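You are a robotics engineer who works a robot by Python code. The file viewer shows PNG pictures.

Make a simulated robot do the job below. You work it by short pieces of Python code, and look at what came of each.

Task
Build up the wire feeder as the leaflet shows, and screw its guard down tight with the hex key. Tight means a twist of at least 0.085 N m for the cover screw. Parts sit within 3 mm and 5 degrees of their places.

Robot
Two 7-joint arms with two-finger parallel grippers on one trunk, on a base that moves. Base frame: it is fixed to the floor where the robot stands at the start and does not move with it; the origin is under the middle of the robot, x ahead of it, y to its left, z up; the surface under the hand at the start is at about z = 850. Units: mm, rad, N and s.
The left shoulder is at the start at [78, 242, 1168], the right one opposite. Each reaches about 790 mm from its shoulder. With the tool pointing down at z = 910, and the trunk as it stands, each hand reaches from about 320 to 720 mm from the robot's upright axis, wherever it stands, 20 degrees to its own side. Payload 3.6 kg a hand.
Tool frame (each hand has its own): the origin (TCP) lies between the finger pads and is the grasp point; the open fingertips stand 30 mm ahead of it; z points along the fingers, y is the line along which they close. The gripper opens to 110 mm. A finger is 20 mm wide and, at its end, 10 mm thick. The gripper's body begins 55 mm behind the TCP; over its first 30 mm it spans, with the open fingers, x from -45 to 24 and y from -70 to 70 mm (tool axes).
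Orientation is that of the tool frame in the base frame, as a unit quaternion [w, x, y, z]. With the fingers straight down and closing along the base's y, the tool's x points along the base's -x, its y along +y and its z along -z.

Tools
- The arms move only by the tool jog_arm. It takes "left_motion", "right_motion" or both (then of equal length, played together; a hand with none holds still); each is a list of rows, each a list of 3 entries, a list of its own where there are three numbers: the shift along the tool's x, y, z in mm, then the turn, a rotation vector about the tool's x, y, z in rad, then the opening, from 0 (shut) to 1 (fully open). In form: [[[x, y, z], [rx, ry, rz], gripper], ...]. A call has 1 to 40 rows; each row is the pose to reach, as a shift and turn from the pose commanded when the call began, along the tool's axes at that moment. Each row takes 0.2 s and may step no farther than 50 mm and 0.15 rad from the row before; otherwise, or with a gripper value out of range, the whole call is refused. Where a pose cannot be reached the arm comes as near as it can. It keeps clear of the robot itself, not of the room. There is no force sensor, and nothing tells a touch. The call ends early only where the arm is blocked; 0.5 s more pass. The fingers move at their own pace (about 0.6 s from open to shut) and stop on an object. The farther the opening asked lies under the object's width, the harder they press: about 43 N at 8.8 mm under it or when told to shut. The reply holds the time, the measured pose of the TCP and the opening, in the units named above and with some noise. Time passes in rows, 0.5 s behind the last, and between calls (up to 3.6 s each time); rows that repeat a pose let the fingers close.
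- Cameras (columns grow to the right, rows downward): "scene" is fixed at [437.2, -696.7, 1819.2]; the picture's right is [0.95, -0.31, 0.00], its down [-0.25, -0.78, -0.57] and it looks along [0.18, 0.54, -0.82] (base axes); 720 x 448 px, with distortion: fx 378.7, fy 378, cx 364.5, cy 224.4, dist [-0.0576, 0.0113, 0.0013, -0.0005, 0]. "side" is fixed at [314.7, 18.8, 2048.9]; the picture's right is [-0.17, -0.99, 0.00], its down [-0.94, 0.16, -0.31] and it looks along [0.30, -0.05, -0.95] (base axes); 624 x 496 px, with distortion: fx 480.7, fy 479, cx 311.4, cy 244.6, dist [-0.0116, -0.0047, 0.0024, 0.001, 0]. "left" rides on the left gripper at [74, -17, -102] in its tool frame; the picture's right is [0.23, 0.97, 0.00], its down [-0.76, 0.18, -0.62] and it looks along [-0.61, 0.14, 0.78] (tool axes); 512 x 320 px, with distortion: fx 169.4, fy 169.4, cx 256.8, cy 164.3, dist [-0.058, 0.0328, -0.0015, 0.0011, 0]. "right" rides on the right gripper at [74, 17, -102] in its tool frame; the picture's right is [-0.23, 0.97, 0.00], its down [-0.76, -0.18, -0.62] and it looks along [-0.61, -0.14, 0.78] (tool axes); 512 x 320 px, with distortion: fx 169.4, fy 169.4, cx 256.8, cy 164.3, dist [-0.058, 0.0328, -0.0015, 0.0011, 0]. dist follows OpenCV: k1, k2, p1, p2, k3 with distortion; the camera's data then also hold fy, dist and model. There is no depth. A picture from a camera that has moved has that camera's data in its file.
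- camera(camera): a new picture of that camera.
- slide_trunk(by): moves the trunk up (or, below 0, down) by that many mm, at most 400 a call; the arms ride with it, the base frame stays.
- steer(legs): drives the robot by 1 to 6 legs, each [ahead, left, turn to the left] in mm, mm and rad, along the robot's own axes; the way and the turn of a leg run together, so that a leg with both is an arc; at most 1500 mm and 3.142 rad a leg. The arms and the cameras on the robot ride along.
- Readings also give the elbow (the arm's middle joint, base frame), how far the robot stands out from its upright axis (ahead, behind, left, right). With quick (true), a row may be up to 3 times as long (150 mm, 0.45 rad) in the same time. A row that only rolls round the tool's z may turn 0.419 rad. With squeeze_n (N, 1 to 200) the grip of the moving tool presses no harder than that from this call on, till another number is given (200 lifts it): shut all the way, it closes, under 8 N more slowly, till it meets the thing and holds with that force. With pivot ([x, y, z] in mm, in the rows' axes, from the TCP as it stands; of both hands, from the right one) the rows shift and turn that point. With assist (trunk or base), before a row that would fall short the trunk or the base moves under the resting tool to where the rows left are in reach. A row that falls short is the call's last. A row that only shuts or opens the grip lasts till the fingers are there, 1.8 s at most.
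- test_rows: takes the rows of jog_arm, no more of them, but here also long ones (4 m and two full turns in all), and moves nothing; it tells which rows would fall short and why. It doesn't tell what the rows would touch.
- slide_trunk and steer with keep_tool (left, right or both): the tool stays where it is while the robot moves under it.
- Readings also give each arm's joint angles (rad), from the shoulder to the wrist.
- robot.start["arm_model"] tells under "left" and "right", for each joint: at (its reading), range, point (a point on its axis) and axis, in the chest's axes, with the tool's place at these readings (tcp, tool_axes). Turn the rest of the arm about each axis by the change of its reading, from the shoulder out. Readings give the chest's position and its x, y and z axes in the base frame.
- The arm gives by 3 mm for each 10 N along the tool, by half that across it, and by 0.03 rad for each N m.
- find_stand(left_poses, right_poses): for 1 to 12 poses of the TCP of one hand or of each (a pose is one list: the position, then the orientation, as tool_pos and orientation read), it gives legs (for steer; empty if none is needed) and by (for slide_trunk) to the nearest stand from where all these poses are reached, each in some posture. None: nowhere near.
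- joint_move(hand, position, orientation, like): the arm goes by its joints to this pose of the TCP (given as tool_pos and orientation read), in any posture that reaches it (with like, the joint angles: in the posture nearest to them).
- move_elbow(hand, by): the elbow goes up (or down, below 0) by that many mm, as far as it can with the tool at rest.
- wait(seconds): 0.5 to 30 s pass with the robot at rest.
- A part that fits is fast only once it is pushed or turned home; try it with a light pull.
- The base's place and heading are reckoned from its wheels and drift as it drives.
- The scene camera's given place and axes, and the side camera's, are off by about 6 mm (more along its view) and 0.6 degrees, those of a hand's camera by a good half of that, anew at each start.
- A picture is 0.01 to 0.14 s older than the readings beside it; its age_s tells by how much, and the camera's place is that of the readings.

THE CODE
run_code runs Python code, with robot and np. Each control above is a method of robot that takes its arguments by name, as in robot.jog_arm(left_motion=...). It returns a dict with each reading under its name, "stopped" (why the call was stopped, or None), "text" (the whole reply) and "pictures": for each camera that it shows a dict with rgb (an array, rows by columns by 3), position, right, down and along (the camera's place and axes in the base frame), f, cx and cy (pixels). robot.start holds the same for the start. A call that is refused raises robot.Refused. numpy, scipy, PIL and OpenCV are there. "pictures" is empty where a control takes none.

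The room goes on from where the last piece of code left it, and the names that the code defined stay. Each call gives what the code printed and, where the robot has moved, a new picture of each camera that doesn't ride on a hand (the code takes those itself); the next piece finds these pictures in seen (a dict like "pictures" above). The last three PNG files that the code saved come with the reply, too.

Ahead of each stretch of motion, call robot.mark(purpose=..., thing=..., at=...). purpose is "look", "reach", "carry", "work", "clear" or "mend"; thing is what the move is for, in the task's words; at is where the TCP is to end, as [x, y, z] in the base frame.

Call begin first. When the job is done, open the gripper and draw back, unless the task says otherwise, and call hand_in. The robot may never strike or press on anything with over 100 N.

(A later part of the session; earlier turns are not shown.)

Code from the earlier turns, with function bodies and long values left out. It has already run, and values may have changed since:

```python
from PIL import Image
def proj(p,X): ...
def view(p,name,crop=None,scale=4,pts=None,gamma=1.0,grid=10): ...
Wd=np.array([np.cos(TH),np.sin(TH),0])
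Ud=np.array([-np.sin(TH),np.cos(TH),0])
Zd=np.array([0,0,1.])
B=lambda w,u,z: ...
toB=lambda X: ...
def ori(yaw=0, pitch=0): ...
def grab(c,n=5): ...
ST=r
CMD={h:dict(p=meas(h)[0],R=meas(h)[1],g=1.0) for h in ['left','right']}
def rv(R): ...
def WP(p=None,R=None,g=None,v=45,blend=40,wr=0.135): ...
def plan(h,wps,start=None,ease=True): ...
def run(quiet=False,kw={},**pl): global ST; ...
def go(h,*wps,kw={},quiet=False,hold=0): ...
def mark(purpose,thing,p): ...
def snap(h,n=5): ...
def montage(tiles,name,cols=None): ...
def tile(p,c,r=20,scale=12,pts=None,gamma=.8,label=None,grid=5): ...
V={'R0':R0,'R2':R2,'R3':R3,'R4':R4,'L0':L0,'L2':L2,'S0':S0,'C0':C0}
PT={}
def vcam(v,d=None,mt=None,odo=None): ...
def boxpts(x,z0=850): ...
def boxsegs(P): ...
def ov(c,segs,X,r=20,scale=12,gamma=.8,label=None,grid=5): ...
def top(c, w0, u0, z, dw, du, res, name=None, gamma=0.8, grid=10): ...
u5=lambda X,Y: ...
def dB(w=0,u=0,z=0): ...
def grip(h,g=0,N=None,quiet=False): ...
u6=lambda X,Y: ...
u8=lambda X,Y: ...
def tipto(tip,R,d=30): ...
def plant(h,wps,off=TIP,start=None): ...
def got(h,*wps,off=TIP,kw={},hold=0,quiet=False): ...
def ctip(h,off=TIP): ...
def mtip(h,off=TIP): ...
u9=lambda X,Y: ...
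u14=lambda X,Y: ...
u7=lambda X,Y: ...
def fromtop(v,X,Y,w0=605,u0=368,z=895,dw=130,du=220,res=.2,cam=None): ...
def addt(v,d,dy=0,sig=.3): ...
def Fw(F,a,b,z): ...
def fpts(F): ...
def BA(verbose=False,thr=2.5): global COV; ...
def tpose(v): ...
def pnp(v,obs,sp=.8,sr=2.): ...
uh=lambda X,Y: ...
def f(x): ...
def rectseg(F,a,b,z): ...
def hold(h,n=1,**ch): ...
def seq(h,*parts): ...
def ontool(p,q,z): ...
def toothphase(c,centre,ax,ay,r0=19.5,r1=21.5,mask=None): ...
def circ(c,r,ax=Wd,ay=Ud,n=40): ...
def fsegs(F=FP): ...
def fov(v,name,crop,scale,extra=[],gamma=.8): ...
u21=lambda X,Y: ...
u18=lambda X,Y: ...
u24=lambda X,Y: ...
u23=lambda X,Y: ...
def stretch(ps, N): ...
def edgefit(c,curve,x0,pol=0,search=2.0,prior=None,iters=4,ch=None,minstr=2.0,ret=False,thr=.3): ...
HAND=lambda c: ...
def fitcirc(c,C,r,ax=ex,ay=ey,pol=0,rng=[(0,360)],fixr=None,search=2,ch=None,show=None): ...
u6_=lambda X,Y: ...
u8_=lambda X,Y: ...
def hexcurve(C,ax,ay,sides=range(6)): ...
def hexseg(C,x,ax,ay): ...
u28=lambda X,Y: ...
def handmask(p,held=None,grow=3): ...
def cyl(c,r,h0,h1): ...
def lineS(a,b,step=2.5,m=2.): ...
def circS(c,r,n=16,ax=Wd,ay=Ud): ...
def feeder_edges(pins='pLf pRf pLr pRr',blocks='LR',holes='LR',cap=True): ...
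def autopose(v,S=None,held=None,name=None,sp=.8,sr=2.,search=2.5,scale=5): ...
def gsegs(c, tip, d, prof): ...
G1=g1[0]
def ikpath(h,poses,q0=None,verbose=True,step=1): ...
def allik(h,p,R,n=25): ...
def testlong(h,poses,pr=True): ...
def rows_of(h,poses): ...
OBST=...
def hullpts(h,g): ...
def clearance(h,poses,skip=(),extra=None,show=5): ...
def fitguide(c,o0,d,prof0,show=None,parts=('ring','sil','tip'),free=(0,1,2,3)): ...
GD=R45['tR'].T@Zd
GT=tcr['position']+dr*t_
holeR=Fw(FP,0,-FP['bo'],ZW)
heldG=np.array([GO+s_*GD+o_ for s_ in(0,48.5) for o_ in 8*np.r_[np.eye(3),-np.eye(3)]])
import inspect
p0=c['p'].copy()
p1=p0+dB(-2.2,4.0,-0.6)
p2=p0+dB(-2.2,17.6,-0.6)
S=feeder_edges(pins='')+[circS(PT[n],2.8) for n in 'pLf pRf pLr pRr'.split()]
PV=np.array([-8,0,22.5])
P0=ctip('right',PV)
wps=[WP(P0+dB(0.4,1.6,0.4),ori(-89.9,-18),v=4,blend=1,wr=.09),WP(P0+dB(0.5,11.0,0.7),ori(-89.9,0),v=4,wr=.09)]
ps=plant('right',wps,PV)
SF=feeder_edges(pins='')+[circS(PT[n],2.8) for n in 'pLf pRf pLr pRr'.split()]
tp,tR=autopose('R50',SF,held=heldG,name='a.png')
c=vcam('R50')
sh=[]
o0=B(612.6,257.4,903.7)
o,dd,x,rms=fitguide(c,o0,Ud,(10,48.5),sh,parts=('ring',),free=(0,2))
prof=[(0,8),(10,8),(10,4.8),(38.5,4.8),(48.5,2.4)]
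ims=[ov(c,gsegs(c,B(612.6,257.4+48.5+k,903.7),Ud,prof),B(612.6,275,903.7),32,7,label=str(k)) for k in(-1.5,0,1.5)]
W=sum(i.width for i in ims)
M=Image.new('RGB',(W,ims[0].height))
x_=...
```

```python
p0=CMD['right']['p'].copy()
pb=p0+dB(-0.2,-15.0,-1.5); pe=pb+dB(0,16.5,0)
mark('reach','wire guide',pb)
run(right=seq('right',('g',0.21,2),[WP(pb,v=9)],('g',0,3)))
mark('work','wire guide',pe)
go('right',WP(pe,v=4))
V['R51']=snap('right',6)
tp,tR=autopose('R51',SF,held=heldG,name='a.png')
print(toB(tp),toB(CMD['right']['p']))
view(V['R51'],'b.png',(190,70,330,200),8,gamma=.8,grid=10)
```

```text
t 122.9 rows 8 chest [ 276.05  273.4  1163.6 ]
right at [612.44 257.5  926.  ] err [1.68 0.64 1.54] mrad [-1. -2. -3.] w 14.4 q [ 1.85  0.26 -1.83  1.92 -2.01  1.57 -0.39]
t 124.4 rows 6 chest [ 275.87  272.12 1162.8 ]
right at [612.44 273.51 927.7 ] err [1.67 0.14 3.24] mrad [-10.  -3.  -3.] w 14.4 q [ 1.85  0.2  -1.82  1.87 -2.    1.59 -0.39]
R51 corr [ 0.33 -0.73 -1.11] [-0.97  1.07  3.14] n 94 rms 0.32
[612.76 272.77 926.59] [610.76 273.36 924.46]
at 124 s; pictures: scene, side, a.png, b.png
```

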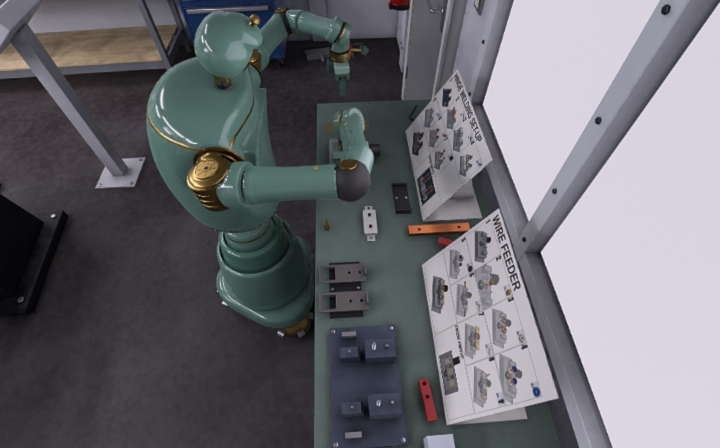

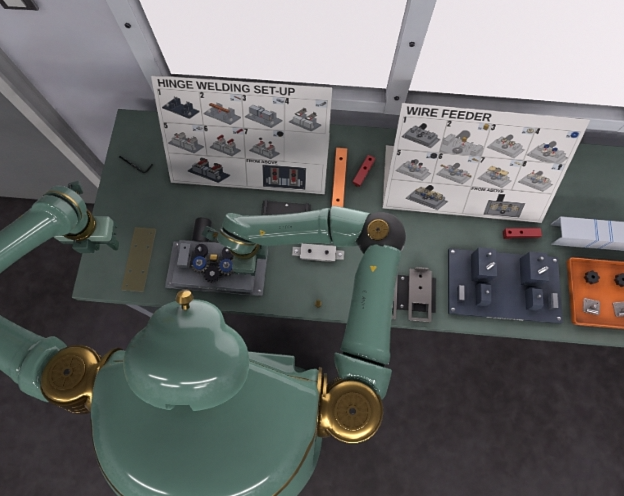

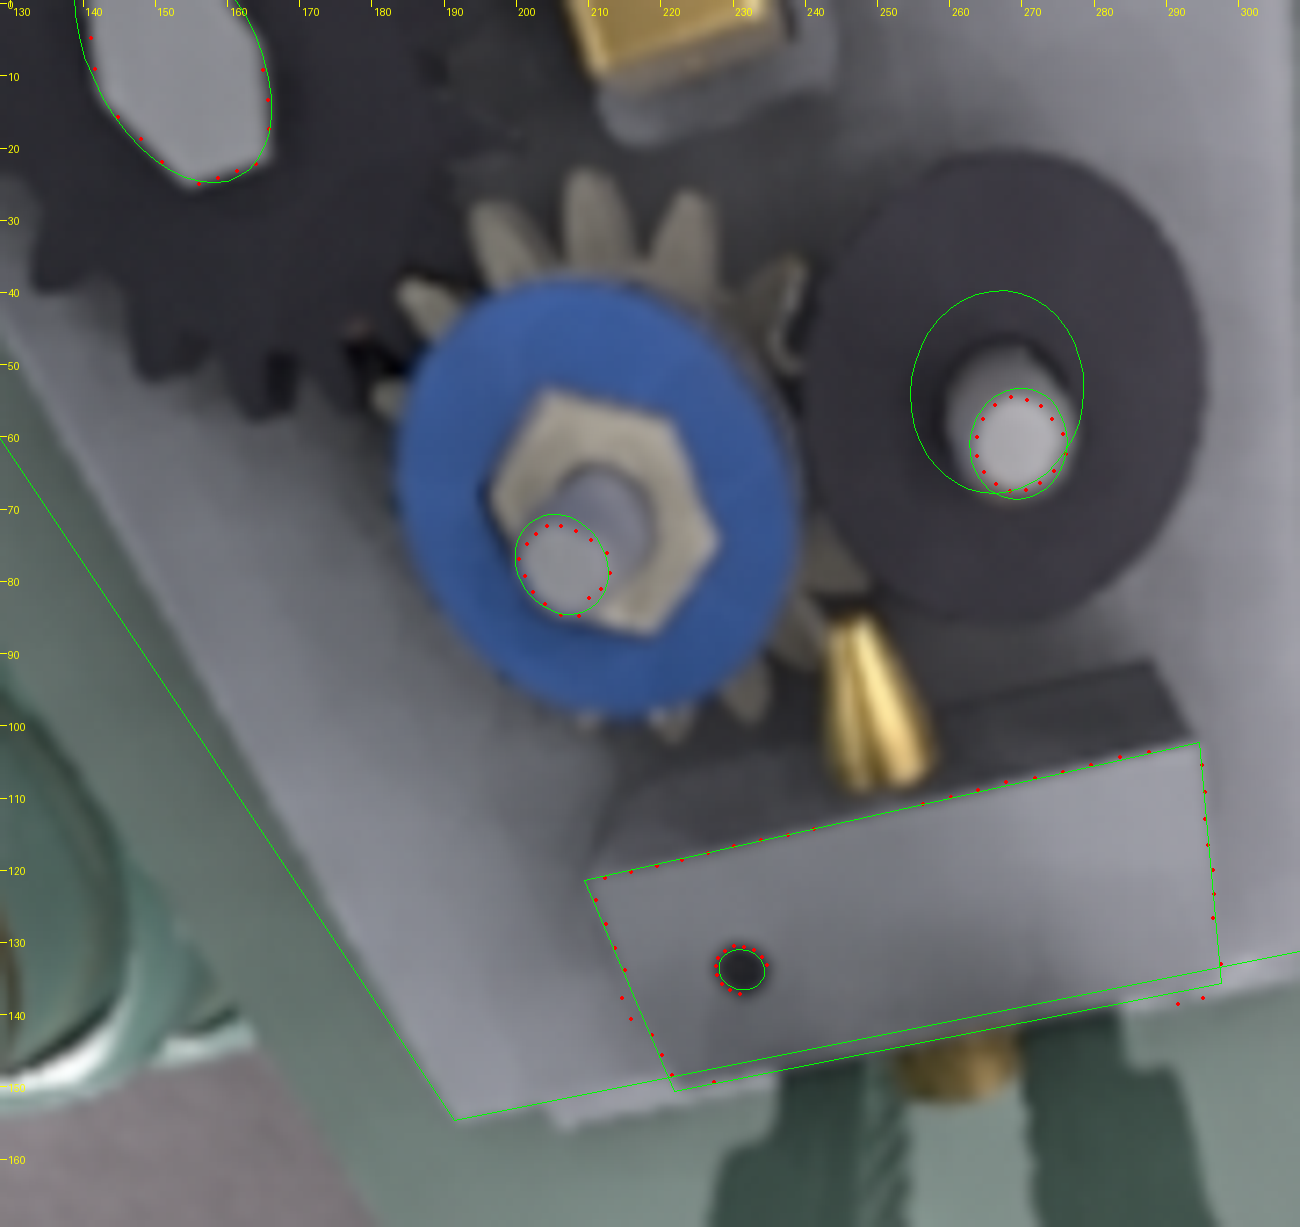

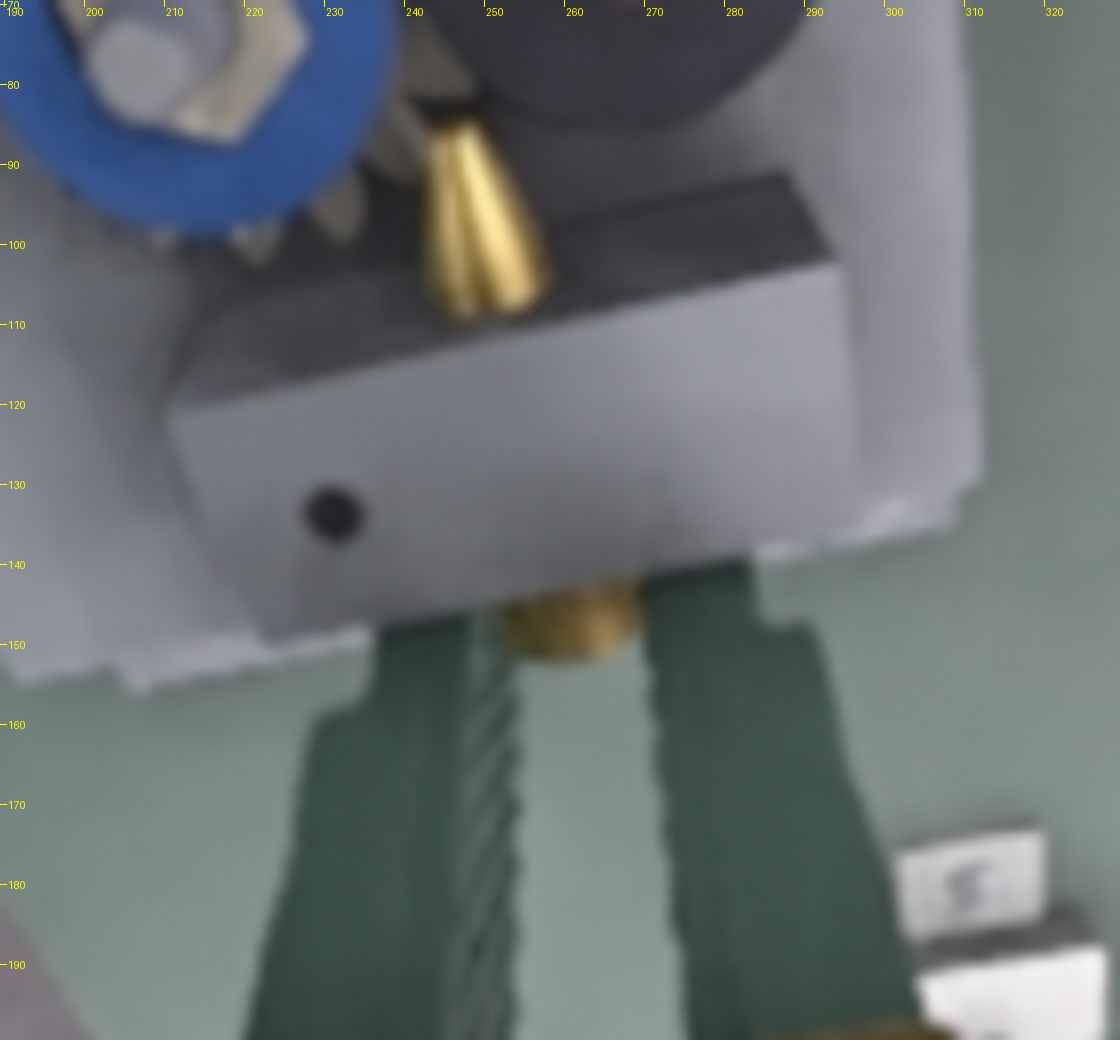

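```python
c=vcam('R51')
prof=[(0,8),(11.7,8),(11.7,4.8),(38.5,4.8),(48.5,2.0)]
ims=[ov(c,gsegs(c,B(612.6,272+48.5+k,903.7),Ud,prof),B(612.6,296,903.7),42,5,label=str(k)) for k in(-1.5,0,1.5)]
montage(ims,'a.png',3)
ims=[ov(c,gsegs(c,B(612.6,272+48.5+k,903.7),Ud,prof),B(612.6,276,903.7),16,14,label=str(k)) for k in(-1.5,0,1.5)]
montage(ims,'b.png',3)
```

```text
at 124 s; pictures: a.png, b.png
```

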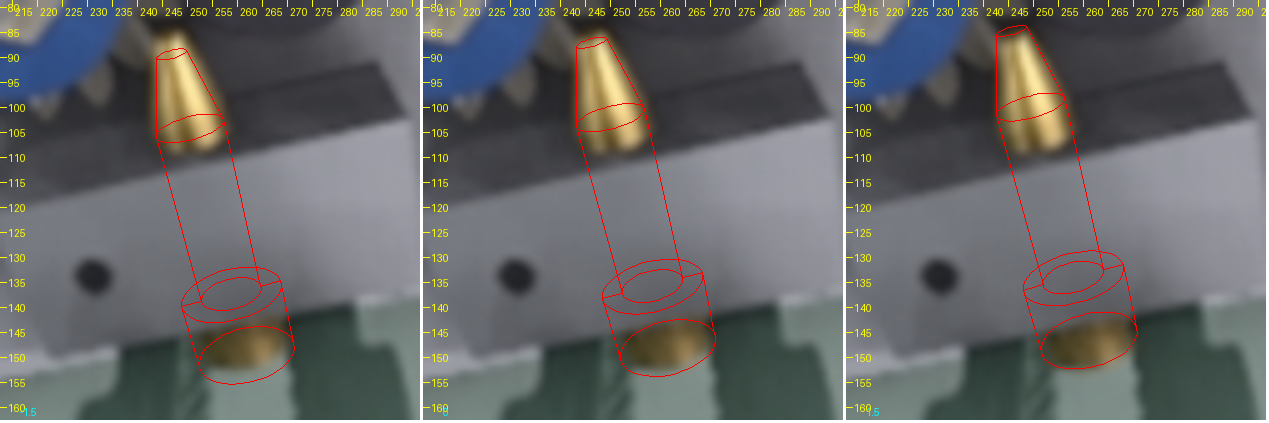

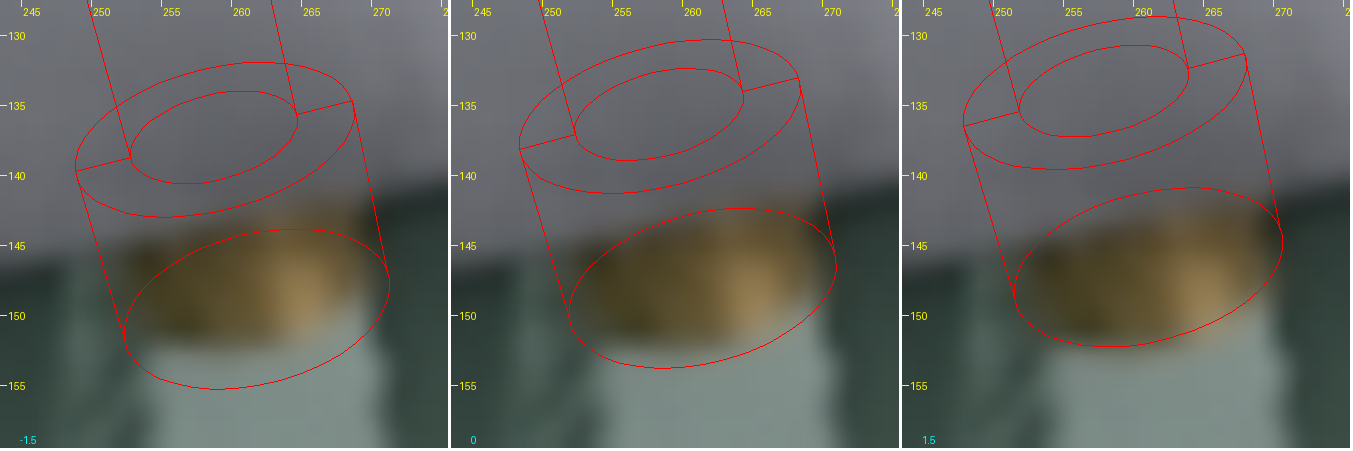

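```python
pe2=CMD['right']['p']+dB(0.5,2.5,0.8)
mark('work','wire guide',pe2)
go('right',WP(pe2,v=2))
V['R52']=snap('right',6)
tp,tR=autopose('R52',SF,held=heldG)
print(toB(tp),toB(CMD['right']['p']))
c=vcam('R52')
ims=[ov(vcam(v),gsegs(vcam(v),B(612.6,273.4+48.5,903.7),Ud,prof),B(612.6,276,903.7),16,14,label=v) for v in('R51','R52')]+[ov(vcam(v),gsegs(vcam(v),B(612.6,273.4+48.5,903.7),Ud,prof),B(612.6,316,903.7),16,14,label=v) for v in('R51','R52')]
montage(ims,'b.png',2)
```

```text
t 125.2 rows 3 chest [ 275.97  271.73 1162.8 ]
right at [612.39 273.7  927.8 ] err [ 1.12 -2.16  2.54] mrad [-15.  -3.  -5.] w 14.4 q [ 1.85  0.2  -1.82  1.87 -2.    1.59 -0.39]
R52 corr [ 0.27 -0.78 -1.12] [-3.33 10.25  1.95] n 92 rms 0.32
[612.66 272.92 926.68] [611.26 275.86 925.26]
at 125 s; pictures: scene, side, b.png
```

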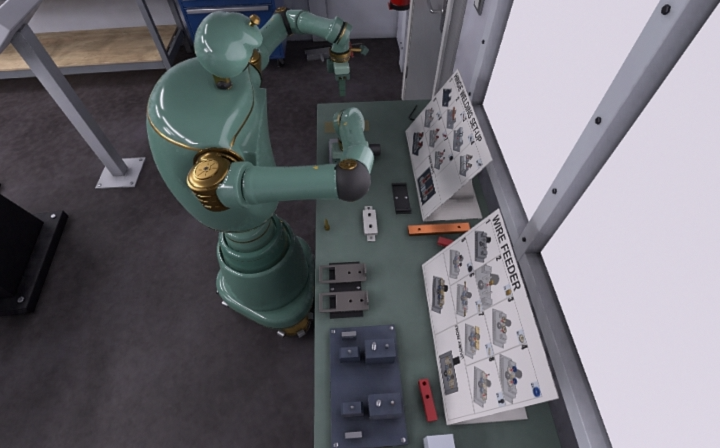

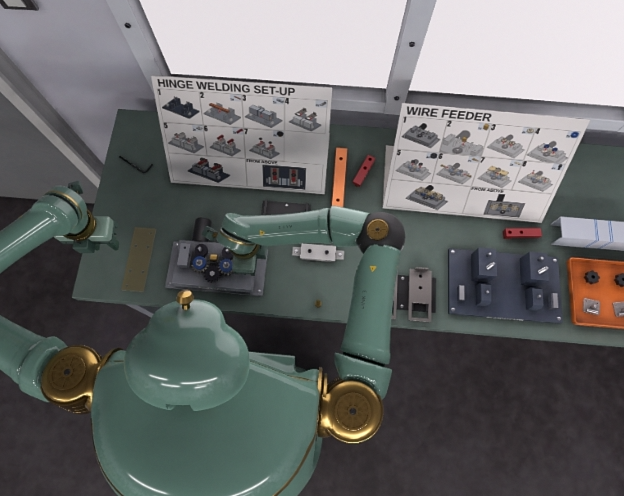

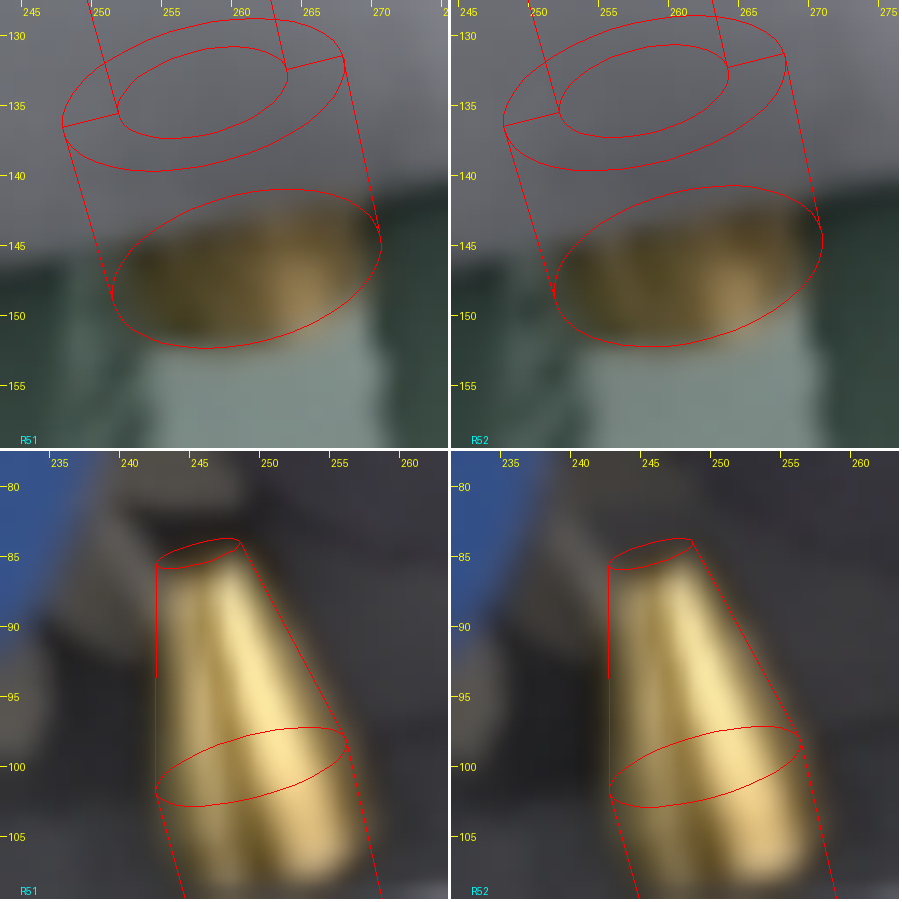

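```python
print({k:toB(v) for k,v in PT.items()})
print(OBST)
try: print(toB(G1))
except Exception as e: print(e)
```

```text
{'black1': array([688.4 , -63.93, 861.22]), 'black2': array([778.72, 474.76, 862.43]), 'gear1': array([592.76,  90.06, 869.81]), 'gear2': array([765.98, 641.64, 871.34]), 'hA1': array([591.25, -62.42, 864.09]), 'hA2': array([621.37, -62.37, 864.19]), 'hB1': array([ 591.57, -148.34,  863.93]), 'hB2': array([ 621.55, -148.35,  863.91]), 'holeL': array([629.3 , 441.86, 915.  ]), 'holeR': array([595.7 , 295.58, 915.  ]), 'lBL': array([802.08, -46.14, 852.79]), 'lBR': array([ 798.16, -465.78,  853.99]), 'lTL': array([ 951.6 ,  -47.29, 1115.45]), 'lTR': array([ 947.87, -467.21, 1113.39]), 'or1': array([811.51,  73.98, 863.41]), 'or2': array([934.87,  74.35, 864.29]), 'redA1': array([ 759.36, -404.15,  871.47]), 'redA2': array([ 756.88, -374.14,  870.88]), 'redB1': array([908.54,   7.69, 872.06]), 'scrL': array([662.49, 136.22, 866.02]), 'scrR': array([662.81,  92.21, 865.98]), 'cg0_-1-10': array([730.56,  -5.73, 850.  ]), 'cg0_-1-11': array([729.64,  -6.93, 872.52]), 'cg0_-110': array([726.39,   8.78, 850.12]), 'cg0_-111': array([725.78,   8.91, 872.24]), 'cg0_1-11': array([741.65,  -4.07, 872.46]), 'cg0_110': array([737.69,  11.2 , 850.  ]), 'cg0_111': array([737.26,  12.24, 872.39]), 'cg1_-1-11': array([714.48,  17.25, 866.03]), 'cg1_-110': array([708.94,  39.96, 849.93]), 'cg1_-111': array([708.15,  40.35, 865.92]), 'cg1_1-11': array([726.57,  21.95, 866.07]), 'cg1_110': array([720.14,  43.11, 849.98]), 'cg1_111': array([720.5 ,  44.02, 866.02]), 'cg2_-1-11': array([708.4 ,  28.18, 872.4 ]), 'cg2_-110': array([708.62,  43.58, 850.  ]), 'cg2_-111': array([708.59,  44.55, 872.4 ]), 'cg2_1-11': array([720.99,  27.86, 872.4 ]), 'cg2_110': array([720.47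,  43.48, 850.  ]), 'cg2_111': array([720.81,  44.15, 872.4 ]), 'bLif': array([584.19, 429.55, 915.  ]), 'bLif0': array([584.19, 429.55, 888.04]), 'bLir': array([640.57, 429.65, 915.  ]), 'bLir0': array([640.57, 429.65, 888.04]), 'wLi': array([612.38, 429.6 , 903.73]), 'bLof': array([584.14, 453.74, 915.  ]), 'bLof0': array([584.14, 453.74, 888.04]), 'bLor': array([640.52, 453.85, 915.  ]), 'bLor0': array([640.52, 453.85, 888.04]), 'wLo': array([612.33, 453.79, 903.73]), 'pLf': array([595.86, 402.76, 924.98]), 'pLr': array([628.99, 402.82, 924.98]), 'colL': array([628.99, 402.82, 896.09]), 'rimLf': array([603.5 , 379.72, 897.78]), 'rimLr': array([621.45, 379.76, 897.78]), 'topLf': array([543.13, 467.8 , 888.04]), 'topLr': array([657.09, 468.02, 888.04]), 'bRif': array([584.43, 307.79, 915.  ]), 'bRif0': array([584.43, 307.79, 888.04]), 'bRir': array([640.8, 307.9, 915. ]), 'bRir0': array([640.8 , 307.9 , 888.04]), 'wRi': array([612.61, 307.84, 903.73]), 'bRof': array([584.47, 283.59, 915.  ]), 'bRof0': array([584.47, 283.59, 888.04]), 'bRor': array([640.85, 283.7 , 915.  ]), 'bRor0': array([640.85, 283.7 , 888.04]), 'wRo': array([612.66, 283.65, 903.73]), 'pRf': array([595.99, 334.62, 924.98]), 'pRr': array([629.12, 334.68, 924.98]), 'colR': array([629.12, 334.68, 896.09]), 'rimRf': array([603.54, 357.68, 897.78]), 'rimRr': array([621.5 , 357.72, 897.78]), 'topRf': array([543.51, 269.37, 888.04]), 'topRr': array([657.47, 269.59, 888.04]), 'cap': array([573.74, 368.65, 898.86])}
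{'base': ((540, 660), (243, 494), (850, 857)), 'body': ((543, 658), (269, 468), (850, 890.5)), 'blkR': ((584, 641), (283.5, 308), (890, 915)), 'blkL': ((584, 641), (429.5, 454), (890, 915)), 'rolls': ((572, 646), (312, 426), (890, 911)), 'pins': ((591, 634), (330, 407), (890, 925)), 'motor': ((657, 728), (394, 440), (850, 894)), 'bplate': ((748, 798), (144, 274), (850, 855)), 'lip1': ((748, 798), (258, 270), (850, 870)), 'lip2': ((748, 798), (148, 160), (850, 870)), 'bolts': ((754, 795), (204, 214), (850, 859)), 'holder': ((643, 682), (70, 160), (850, 872)), 'holdertabs': ((648, 676), (48, 182), (850, 859)), 'hinges': ((498, 648), (-190, -15), (850, 885)), 'orange': ((776, 962), (58, 92), (850, 866)), 'guard': ((525, 700), (543, 603), (850, 854))}
[529.45 101.94 897.7 ]
at 125 s; pictures: none, as the robot has not moved
```

```python
pr=CMD['right']['p'].copy()
prr=seq('right',[WP(pr+dB(0,-2,0),g=0.22,v=3)],('g',0.22,1),[WP(pr+dB(0,-8,25),v=25,blend=10),WP(B(640,200,990),v=45),WP(B(680,100,985),ori(-90,0),v=45)])
Rp=ori(90,62); g1=toB(G1)
tipG1=B(g1[0],g1[1]-8.5,860.2); pG1=tipto(tipG1,Rp); pre=pG1+dB(0,36,26)
pll=seq('left',('g',0.3,1),[WP(B(580,520,1010),ori(-255),wr=.2),WP(B(560,350,1000),ori(100,15)),WP(B(535,215,955),ori(90,45)),WP(pre,Rp,v=30)])
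print(len(prr),len(pll))
clearance('right',prr[2:]); clearance('left',pll)
clearance('left',[dict(p=pG1,R=Rp,g=.3)])
def handdist(A,Bb):
    n=max(len(A),len(Bb)); A=A+[A[-1]]*(n-len(A)); Bb=Bb+[Bb[-1]]*(n-len(Bb)); out=[]
    for a,b in zip(A,Bb):
        Pa=a['p']+hullpts('left',a['g'])[0]@a['R'].T; Pb=b['p']+hullpts('right',b['g'])[0]@b['R'].T
        out.append(np.linalg.norm(Pa[:,None]-Pb[None],axis=2).min())
    return np.round(out)
print(handdist(pll,prr))
print(max(np.linalg.norm(rv(a['R'].T@b['R'])) for a,b in zip(pll[:-1],pll[1:])))
pll=seq('left',[WP(B(580,520,1010),ori(-255)),WP(B(560,350,1000),ori(100,15)),WP(B(535,215,955),ori(90,45)),WP(pre,Rp,v=30)])
print(len(pll),handdist(pll,prr))
print(robot.test_rows(left_motion=rows_of('left',pll))['text'])
print(robot.test_rows(right_motion=rows_of('right',prr))['text'])
```

```text
9 21
clear: [('blkR', 'finger', 2.1, 0), ('body', 'finger', 15.2, 0), ('rolls', 'finger', 30.6, 0), ('pins', 'finger', 48.6, 0), ('base', 'finger', 48.7, 0)]
clear: [('blkR', 'body', 6.9, 20), ('rolls', 'body', 14.1, 20), ('body', 'body', 17.3, 20), ('pins', 'body', 22.9, 19), ('table', 'finger', 27.4, 20)]
clear: [('table', 'finger', 1.4, 0), ('body', 'body', 5.7, 0), ('blkR', 'body', 7.0, 0), ('rolls', 'body', 8.4, 0), ('table', 'body', 10.4, 0)]
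[152. 147. 134. 139. 157. 186. 203. 224. 228. 214. 184. 148. 116.  93.  85.  86.  75.  66.  68.  68.  66.]
0.1923781217841893
21 [148. 138. 131. 140. 160. 191. 212. 231. 235. 220. 198. 160. 125.  97.  86.  86.  76.  67.  68.  68.  66.]
left hand would fall short: row 14, 15, 16, 17, 18, 19, 20, 21 (row 14: the arm would meet the other arm; short by 34.0 mm and 0.07 rad; the last pose is in reach with the trunk moved by -50.0 mm; with assist the robot looks for a place from which the rows are in reach)
every row is in reach
at 125 s; pictures: scene, side
```

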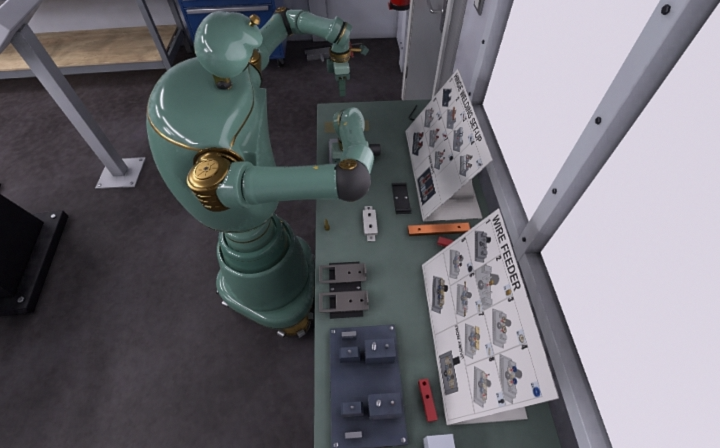

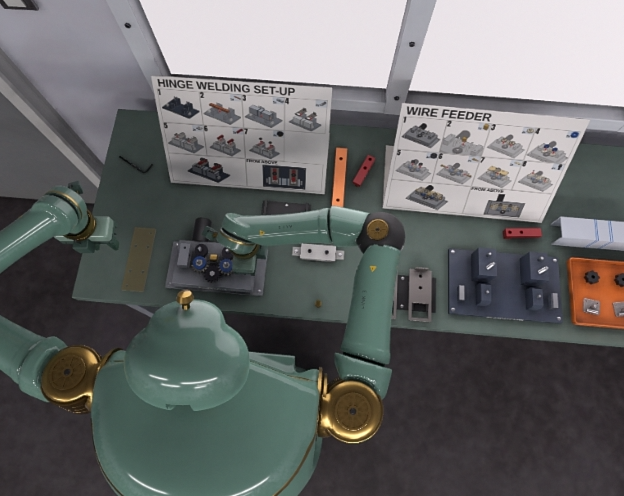

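```python
prr=seq('right',[WP(pr+dB(0,-2,0),g=0.22,v=3)],('g',0.22,1),[WP(pr+dB(0,-8,25),v=25,blend=10),WP(B(640,200,990),v=45),WP(B(690,70,990),ori(-90,0),v=45)])
def both(pl,pr_):
    n=max(len(pl),len(pr_)); return dict(left_motion=rows_of('left',pl+[pl[-1]]*(n-len(pl))),right_motion=rows_of('right',pr_+[pr_[-1]]*(n-len(pr_))))
for yw in(90,97,102,108):
    Rp=ori(yw,62); fw=Rp[:,2].copy(); fw[2]=0; fw/=np.linalg.norm(fw)
    tipG1=np.r_[G1[:2],860.2]+8.5*fw; pG1=tipto(tipG1,Rp); pre=pG1-36*fw+26*Zd
    pll=seq('left',[WP(B(580,520,1010),ori(-252)),WP(B(555,350,1005),ori(104,15)),WP(pre-70*fw+60*Zd,ori(yw,48)),WP(pre,Rp,v=30)],[WP(pG1,v=15)])
    print(yw,len(pll),handdist(pll,prr).min()); clearance('left',pll)
    r=robot.test_rows(**both(pll,prr)); print(r['text'])
    ikpath('left',pll)
```

```text
90 26 79.0
clear: [('blkR', 'body', -1.5, 23), ('table', 'finger', 1.4, 25), ('body', 'body', 5.7, 25), ('rolls', 'body', 8.4, 25), ('table', 'body', 10.4, 25)]
every row is in reach
left worst 0.00 end q [ 0.86  0.29 -1.39  1.98  1.02 -0.81 -3.  ] margin 0.00
97 26 85.0
clear: [('table', 'finger', 1.4, 25), ('body', 'body', 5.4, 25), ('table', 'body', 10.4, 25), ('rolls', 'body', 10.9, 22), ('blkR', 'body', 11.3, 21)]
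every row is in reach
left worst 0.00 end q [ 0.57  0.21 -1.17  2.03  0.9  -1.03 -3.  ] margin 0.00
102 26 89.0
clear: [('table', 'finger', 1.4, 25), ('body', 'body', 4.3, 23), ('table', 'body', 10.4, 25), ('rolls', 'body', 21.4, 22), ('blkR', 'body', 21.8, 20)]
left hand would fall short: row 17 (row 17: joint 4 at its end (1 is at the shoulder); short by 10.0 mm and 0.052 rad; another posture of the arm reaches the last pose; with assist the robot looks for a place from which the rows are in reach)
left worst 0.00 end q [ 0.45  0.17 -1.11  2.06  0.78 -1.1  -2.96] margin 0.01
108 26 95.0
clear: [('table', 'finger', 1.4, 25), ('body', 'body', 4.3, 23), ('table', 'body', 10.4, 25), ('base', 'body', 20.6, 25), ('blkR', 'body', 38.3, 20)]
left hand would fall short: row 17, 18, 19, 20 (row 17: joint 4 at its end (1 is at the shoulder); short by 33.0 mm and 0.14 rad; another posture of the arm reaches the last pose; with assist the robot looks for a place from which the rows are in reach)
left worst 0.89 end q [ 0.27  0.07 -1.01  2.09  0.65 -1.18 -3.  ] margin 0.00
at 125 s; pictures: scene, side
```

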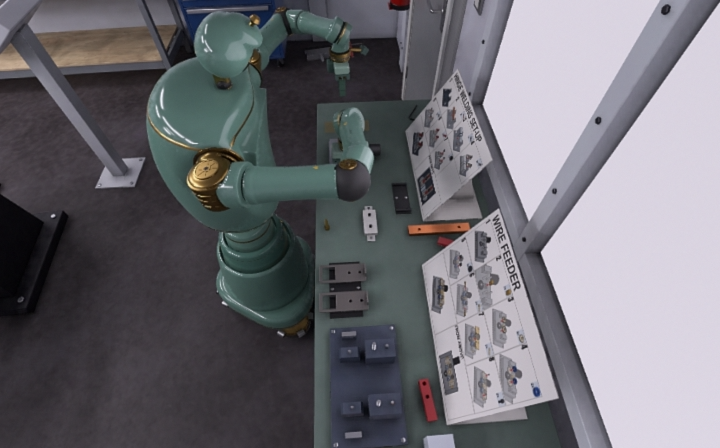

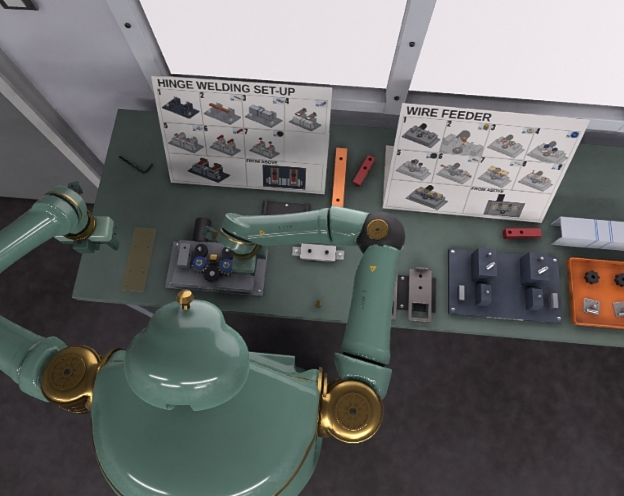

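```python
yw=97; Rp=ori(yw,62); fw=Rp[:,2].copy(); fw[2]=0; fw/=np.linalg.norm(fw)
tipG1=np.r_[G1[:2],860.2]+8.5*fw; pG1=tipto(tipG1,Rp); pre=pG1-26*fw+28*Zd
pll=seq('left',[WP(B(580,520,1010),ori(-252)),WP(B(558,350,1005),ori(100,15)),WP(pre-65*fw+62*Zd+8*Wd,ori(95,48)),WP(pre,Rp,v=30)])
clearance('left',pll); print(handdist(pll,prr).min())
t=robot.test_rows(**both(pll,prr))['text']; print(t)
if t.startswith('every'):
    mark('clear','wire guide',prr[-1]['p'])
    run(right=prr[:3],quiet=True)
    mark('reach','wire guide',pG1)
    run(left=pll,right=prr[3:])
    V['L18']=snap('left',6); V['R53']=snap('right',6)
    c=vcam('L18')
    view(c,'a.png',None,2.5,proj(c,[G1,np.r_[G1[:2],850]]),.8,20)
    c=vcam('R53')
    view(c,'b.png',None,2.5,proj(c,[G1,np.r_[G1[:2],850],PT['scrL'],PT['scrR']]),.8,20)
```

```text
clear: [('blkR', 'body', 13.3, 20), ('rolls', 'body', 18.0, 21), ('body', 'body', 19.3, 21), ('table', 'finger', 29.4, 21), ('pins', 'body', 32.3, 20)]
97.0
every row is in reach
t 131.2 rows 22 chest [ 276.73  273.58 1161.3 ]
left at [525.81 145.55 903.3 ] err [ 1.72 -0.06  1.02] mrad [-7. -2.  1.] w 33.3 q [ 0.49  0.22 -1.03  2.17  0.99 -1.22 -3.01]
right at [689.2   70.46 989.4 ] err [-0.8   0.46 -0.6 ] mrad [-3. -0.  5.] w 24.3 q [ 2.06  0.76 -1.91  1.9  -1.89  1.66 -1.  ]
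at 131 s; pictures: scene, side, a.png, b.png
```

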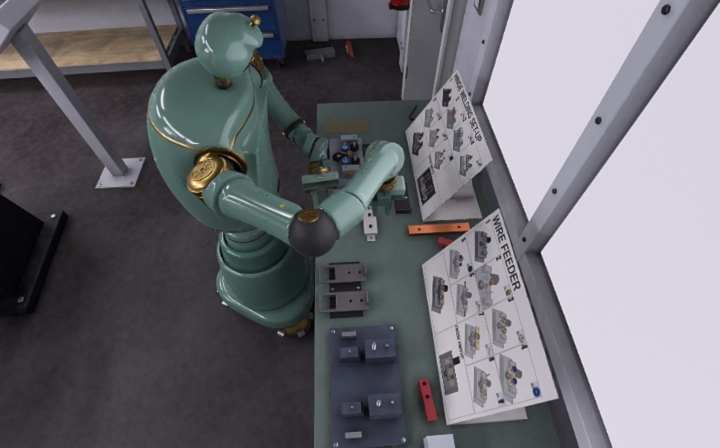

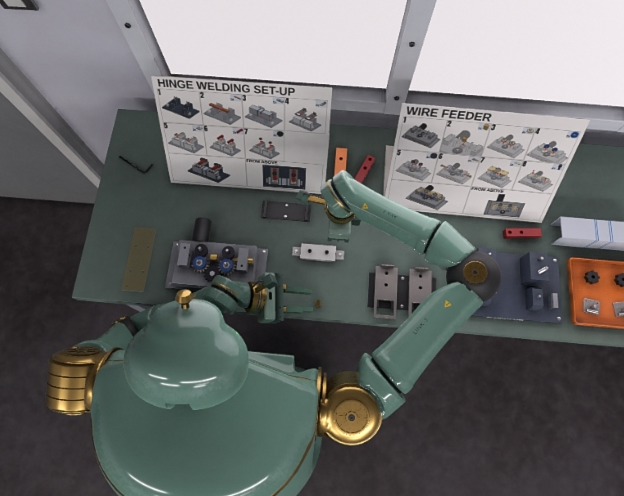

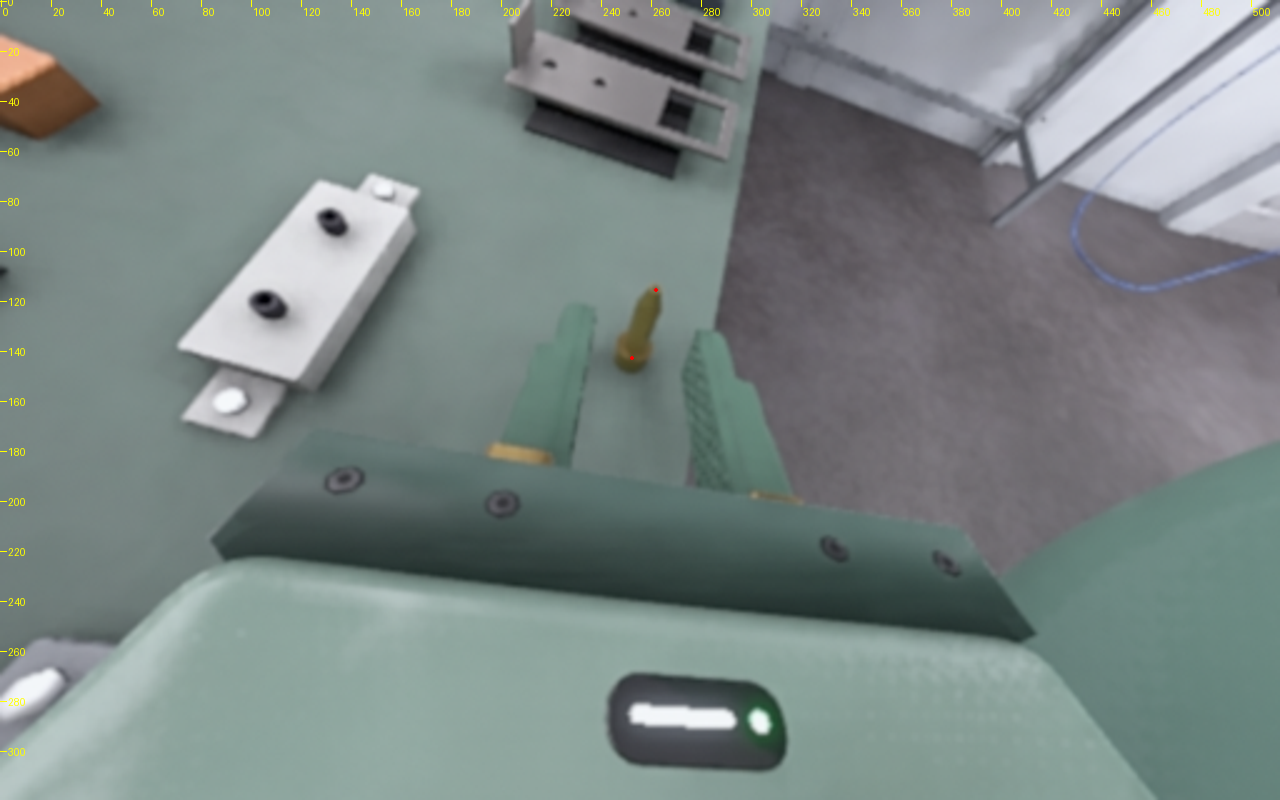

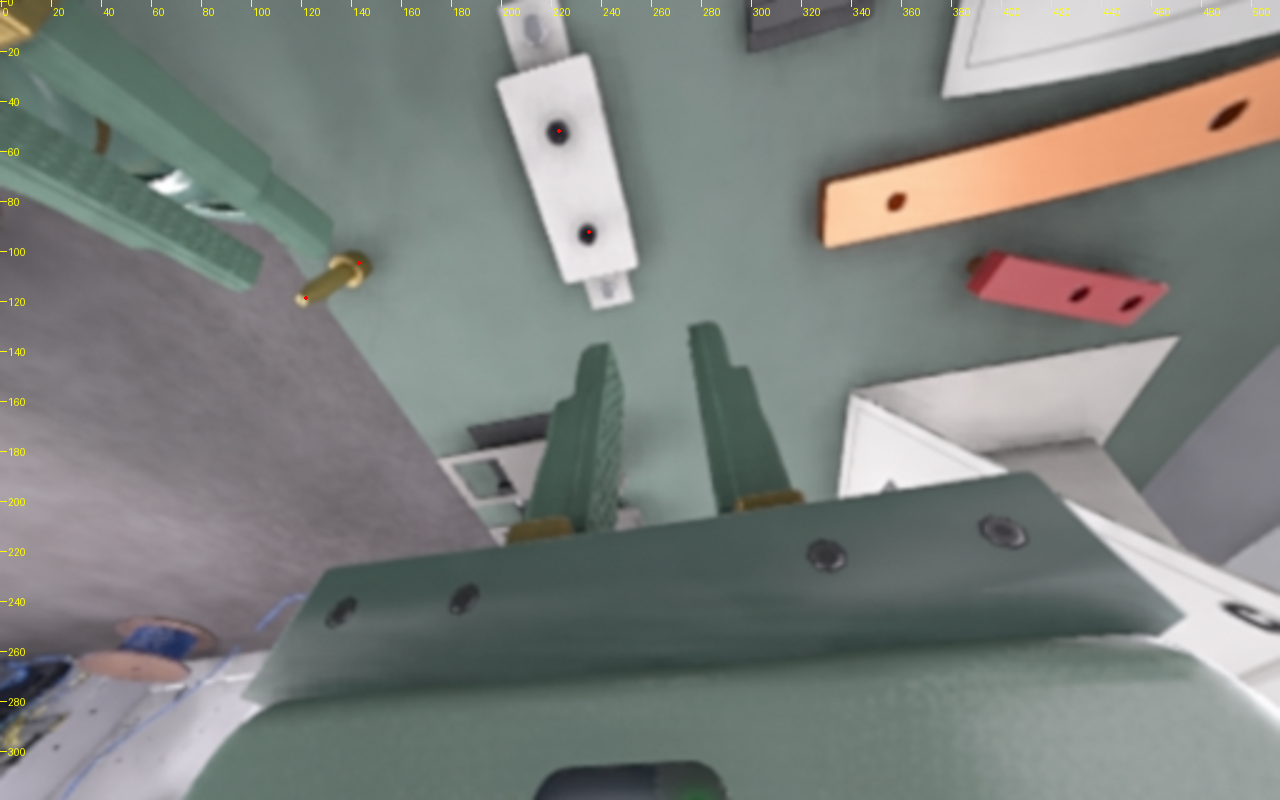

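```python
print({k:(toB(v) if 'elbow' in k else v) for k,v in ST.items() if k not in('pictures','text')})
prof=[(0,8),(10.3,8),(10.3,4.8),(38.5,4.8),(48.5,2.0)]
ims=[ov(vcam(v),gsegs(vcam(v),np.r_[G1[:2],898.5],Zd,prof),np.r_[G1[:2],872],24,12,label=v) for v in('L18','R53')]
montage(ims,'a.png',2)
view(grab('scene',5),'b.png',(260,90,420,230),8,gamma=.8)
view(grab('side',5),'c.png',(100,210,340,360),5,gamma=.8)
print(robot.test_rows(left_motion=rows_of('left',plan('left',[WP(pG1,v=12)])))['text'])
```

```text
{'stopped': None, 'clock': 131.2, 'left_tool_pos': [545.5, 9.3, 903.3], 'left_orientation': [-0.389, -0.564, 0.643, -0.342], 'left_width': 33.3, 'left_joint angles': [0.492, 0.218, -1.033, 2.168, 0.991, -1.216, -3.007], 'left_elbow': array([408.3, 556.1, 869. ]), 'right_tool_pos': [684.9, -104.3, 989.4], 'right_orientation': [0.001, 0.789, 0.614, -0.001], 'right_width': 24.3, 'right_joint angles': [2.061, 0.763, -1.911, 1.901, -1.894, 1.663, -1.0], 'right_elbow': array([ 531.57, -164.79, 1224.4 ]), "left joints allow a turn about the tool's z of": [2.793, -1.745], "right joints allow a turn about the tool's z of": [4.538, -1.92], 'trunk travel left (down, up)': [-275.0, 488.0], 'robot x, y, heading': [277.9, 207.8, -0.259], 'stands out': [533.0, 326.0, 358.0, 509.0], 'chest position': [336.4, 195.6, 1161.3], 'chest axes': [[0.9524, -0.2522, -0.1712], [0.2559, 0.9667, 0.0], [0.1655, -0.0439, 0.9852]]}
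every row is in reach
at 131 s; pictures: scene, side, a.png, b.png, c.png
```

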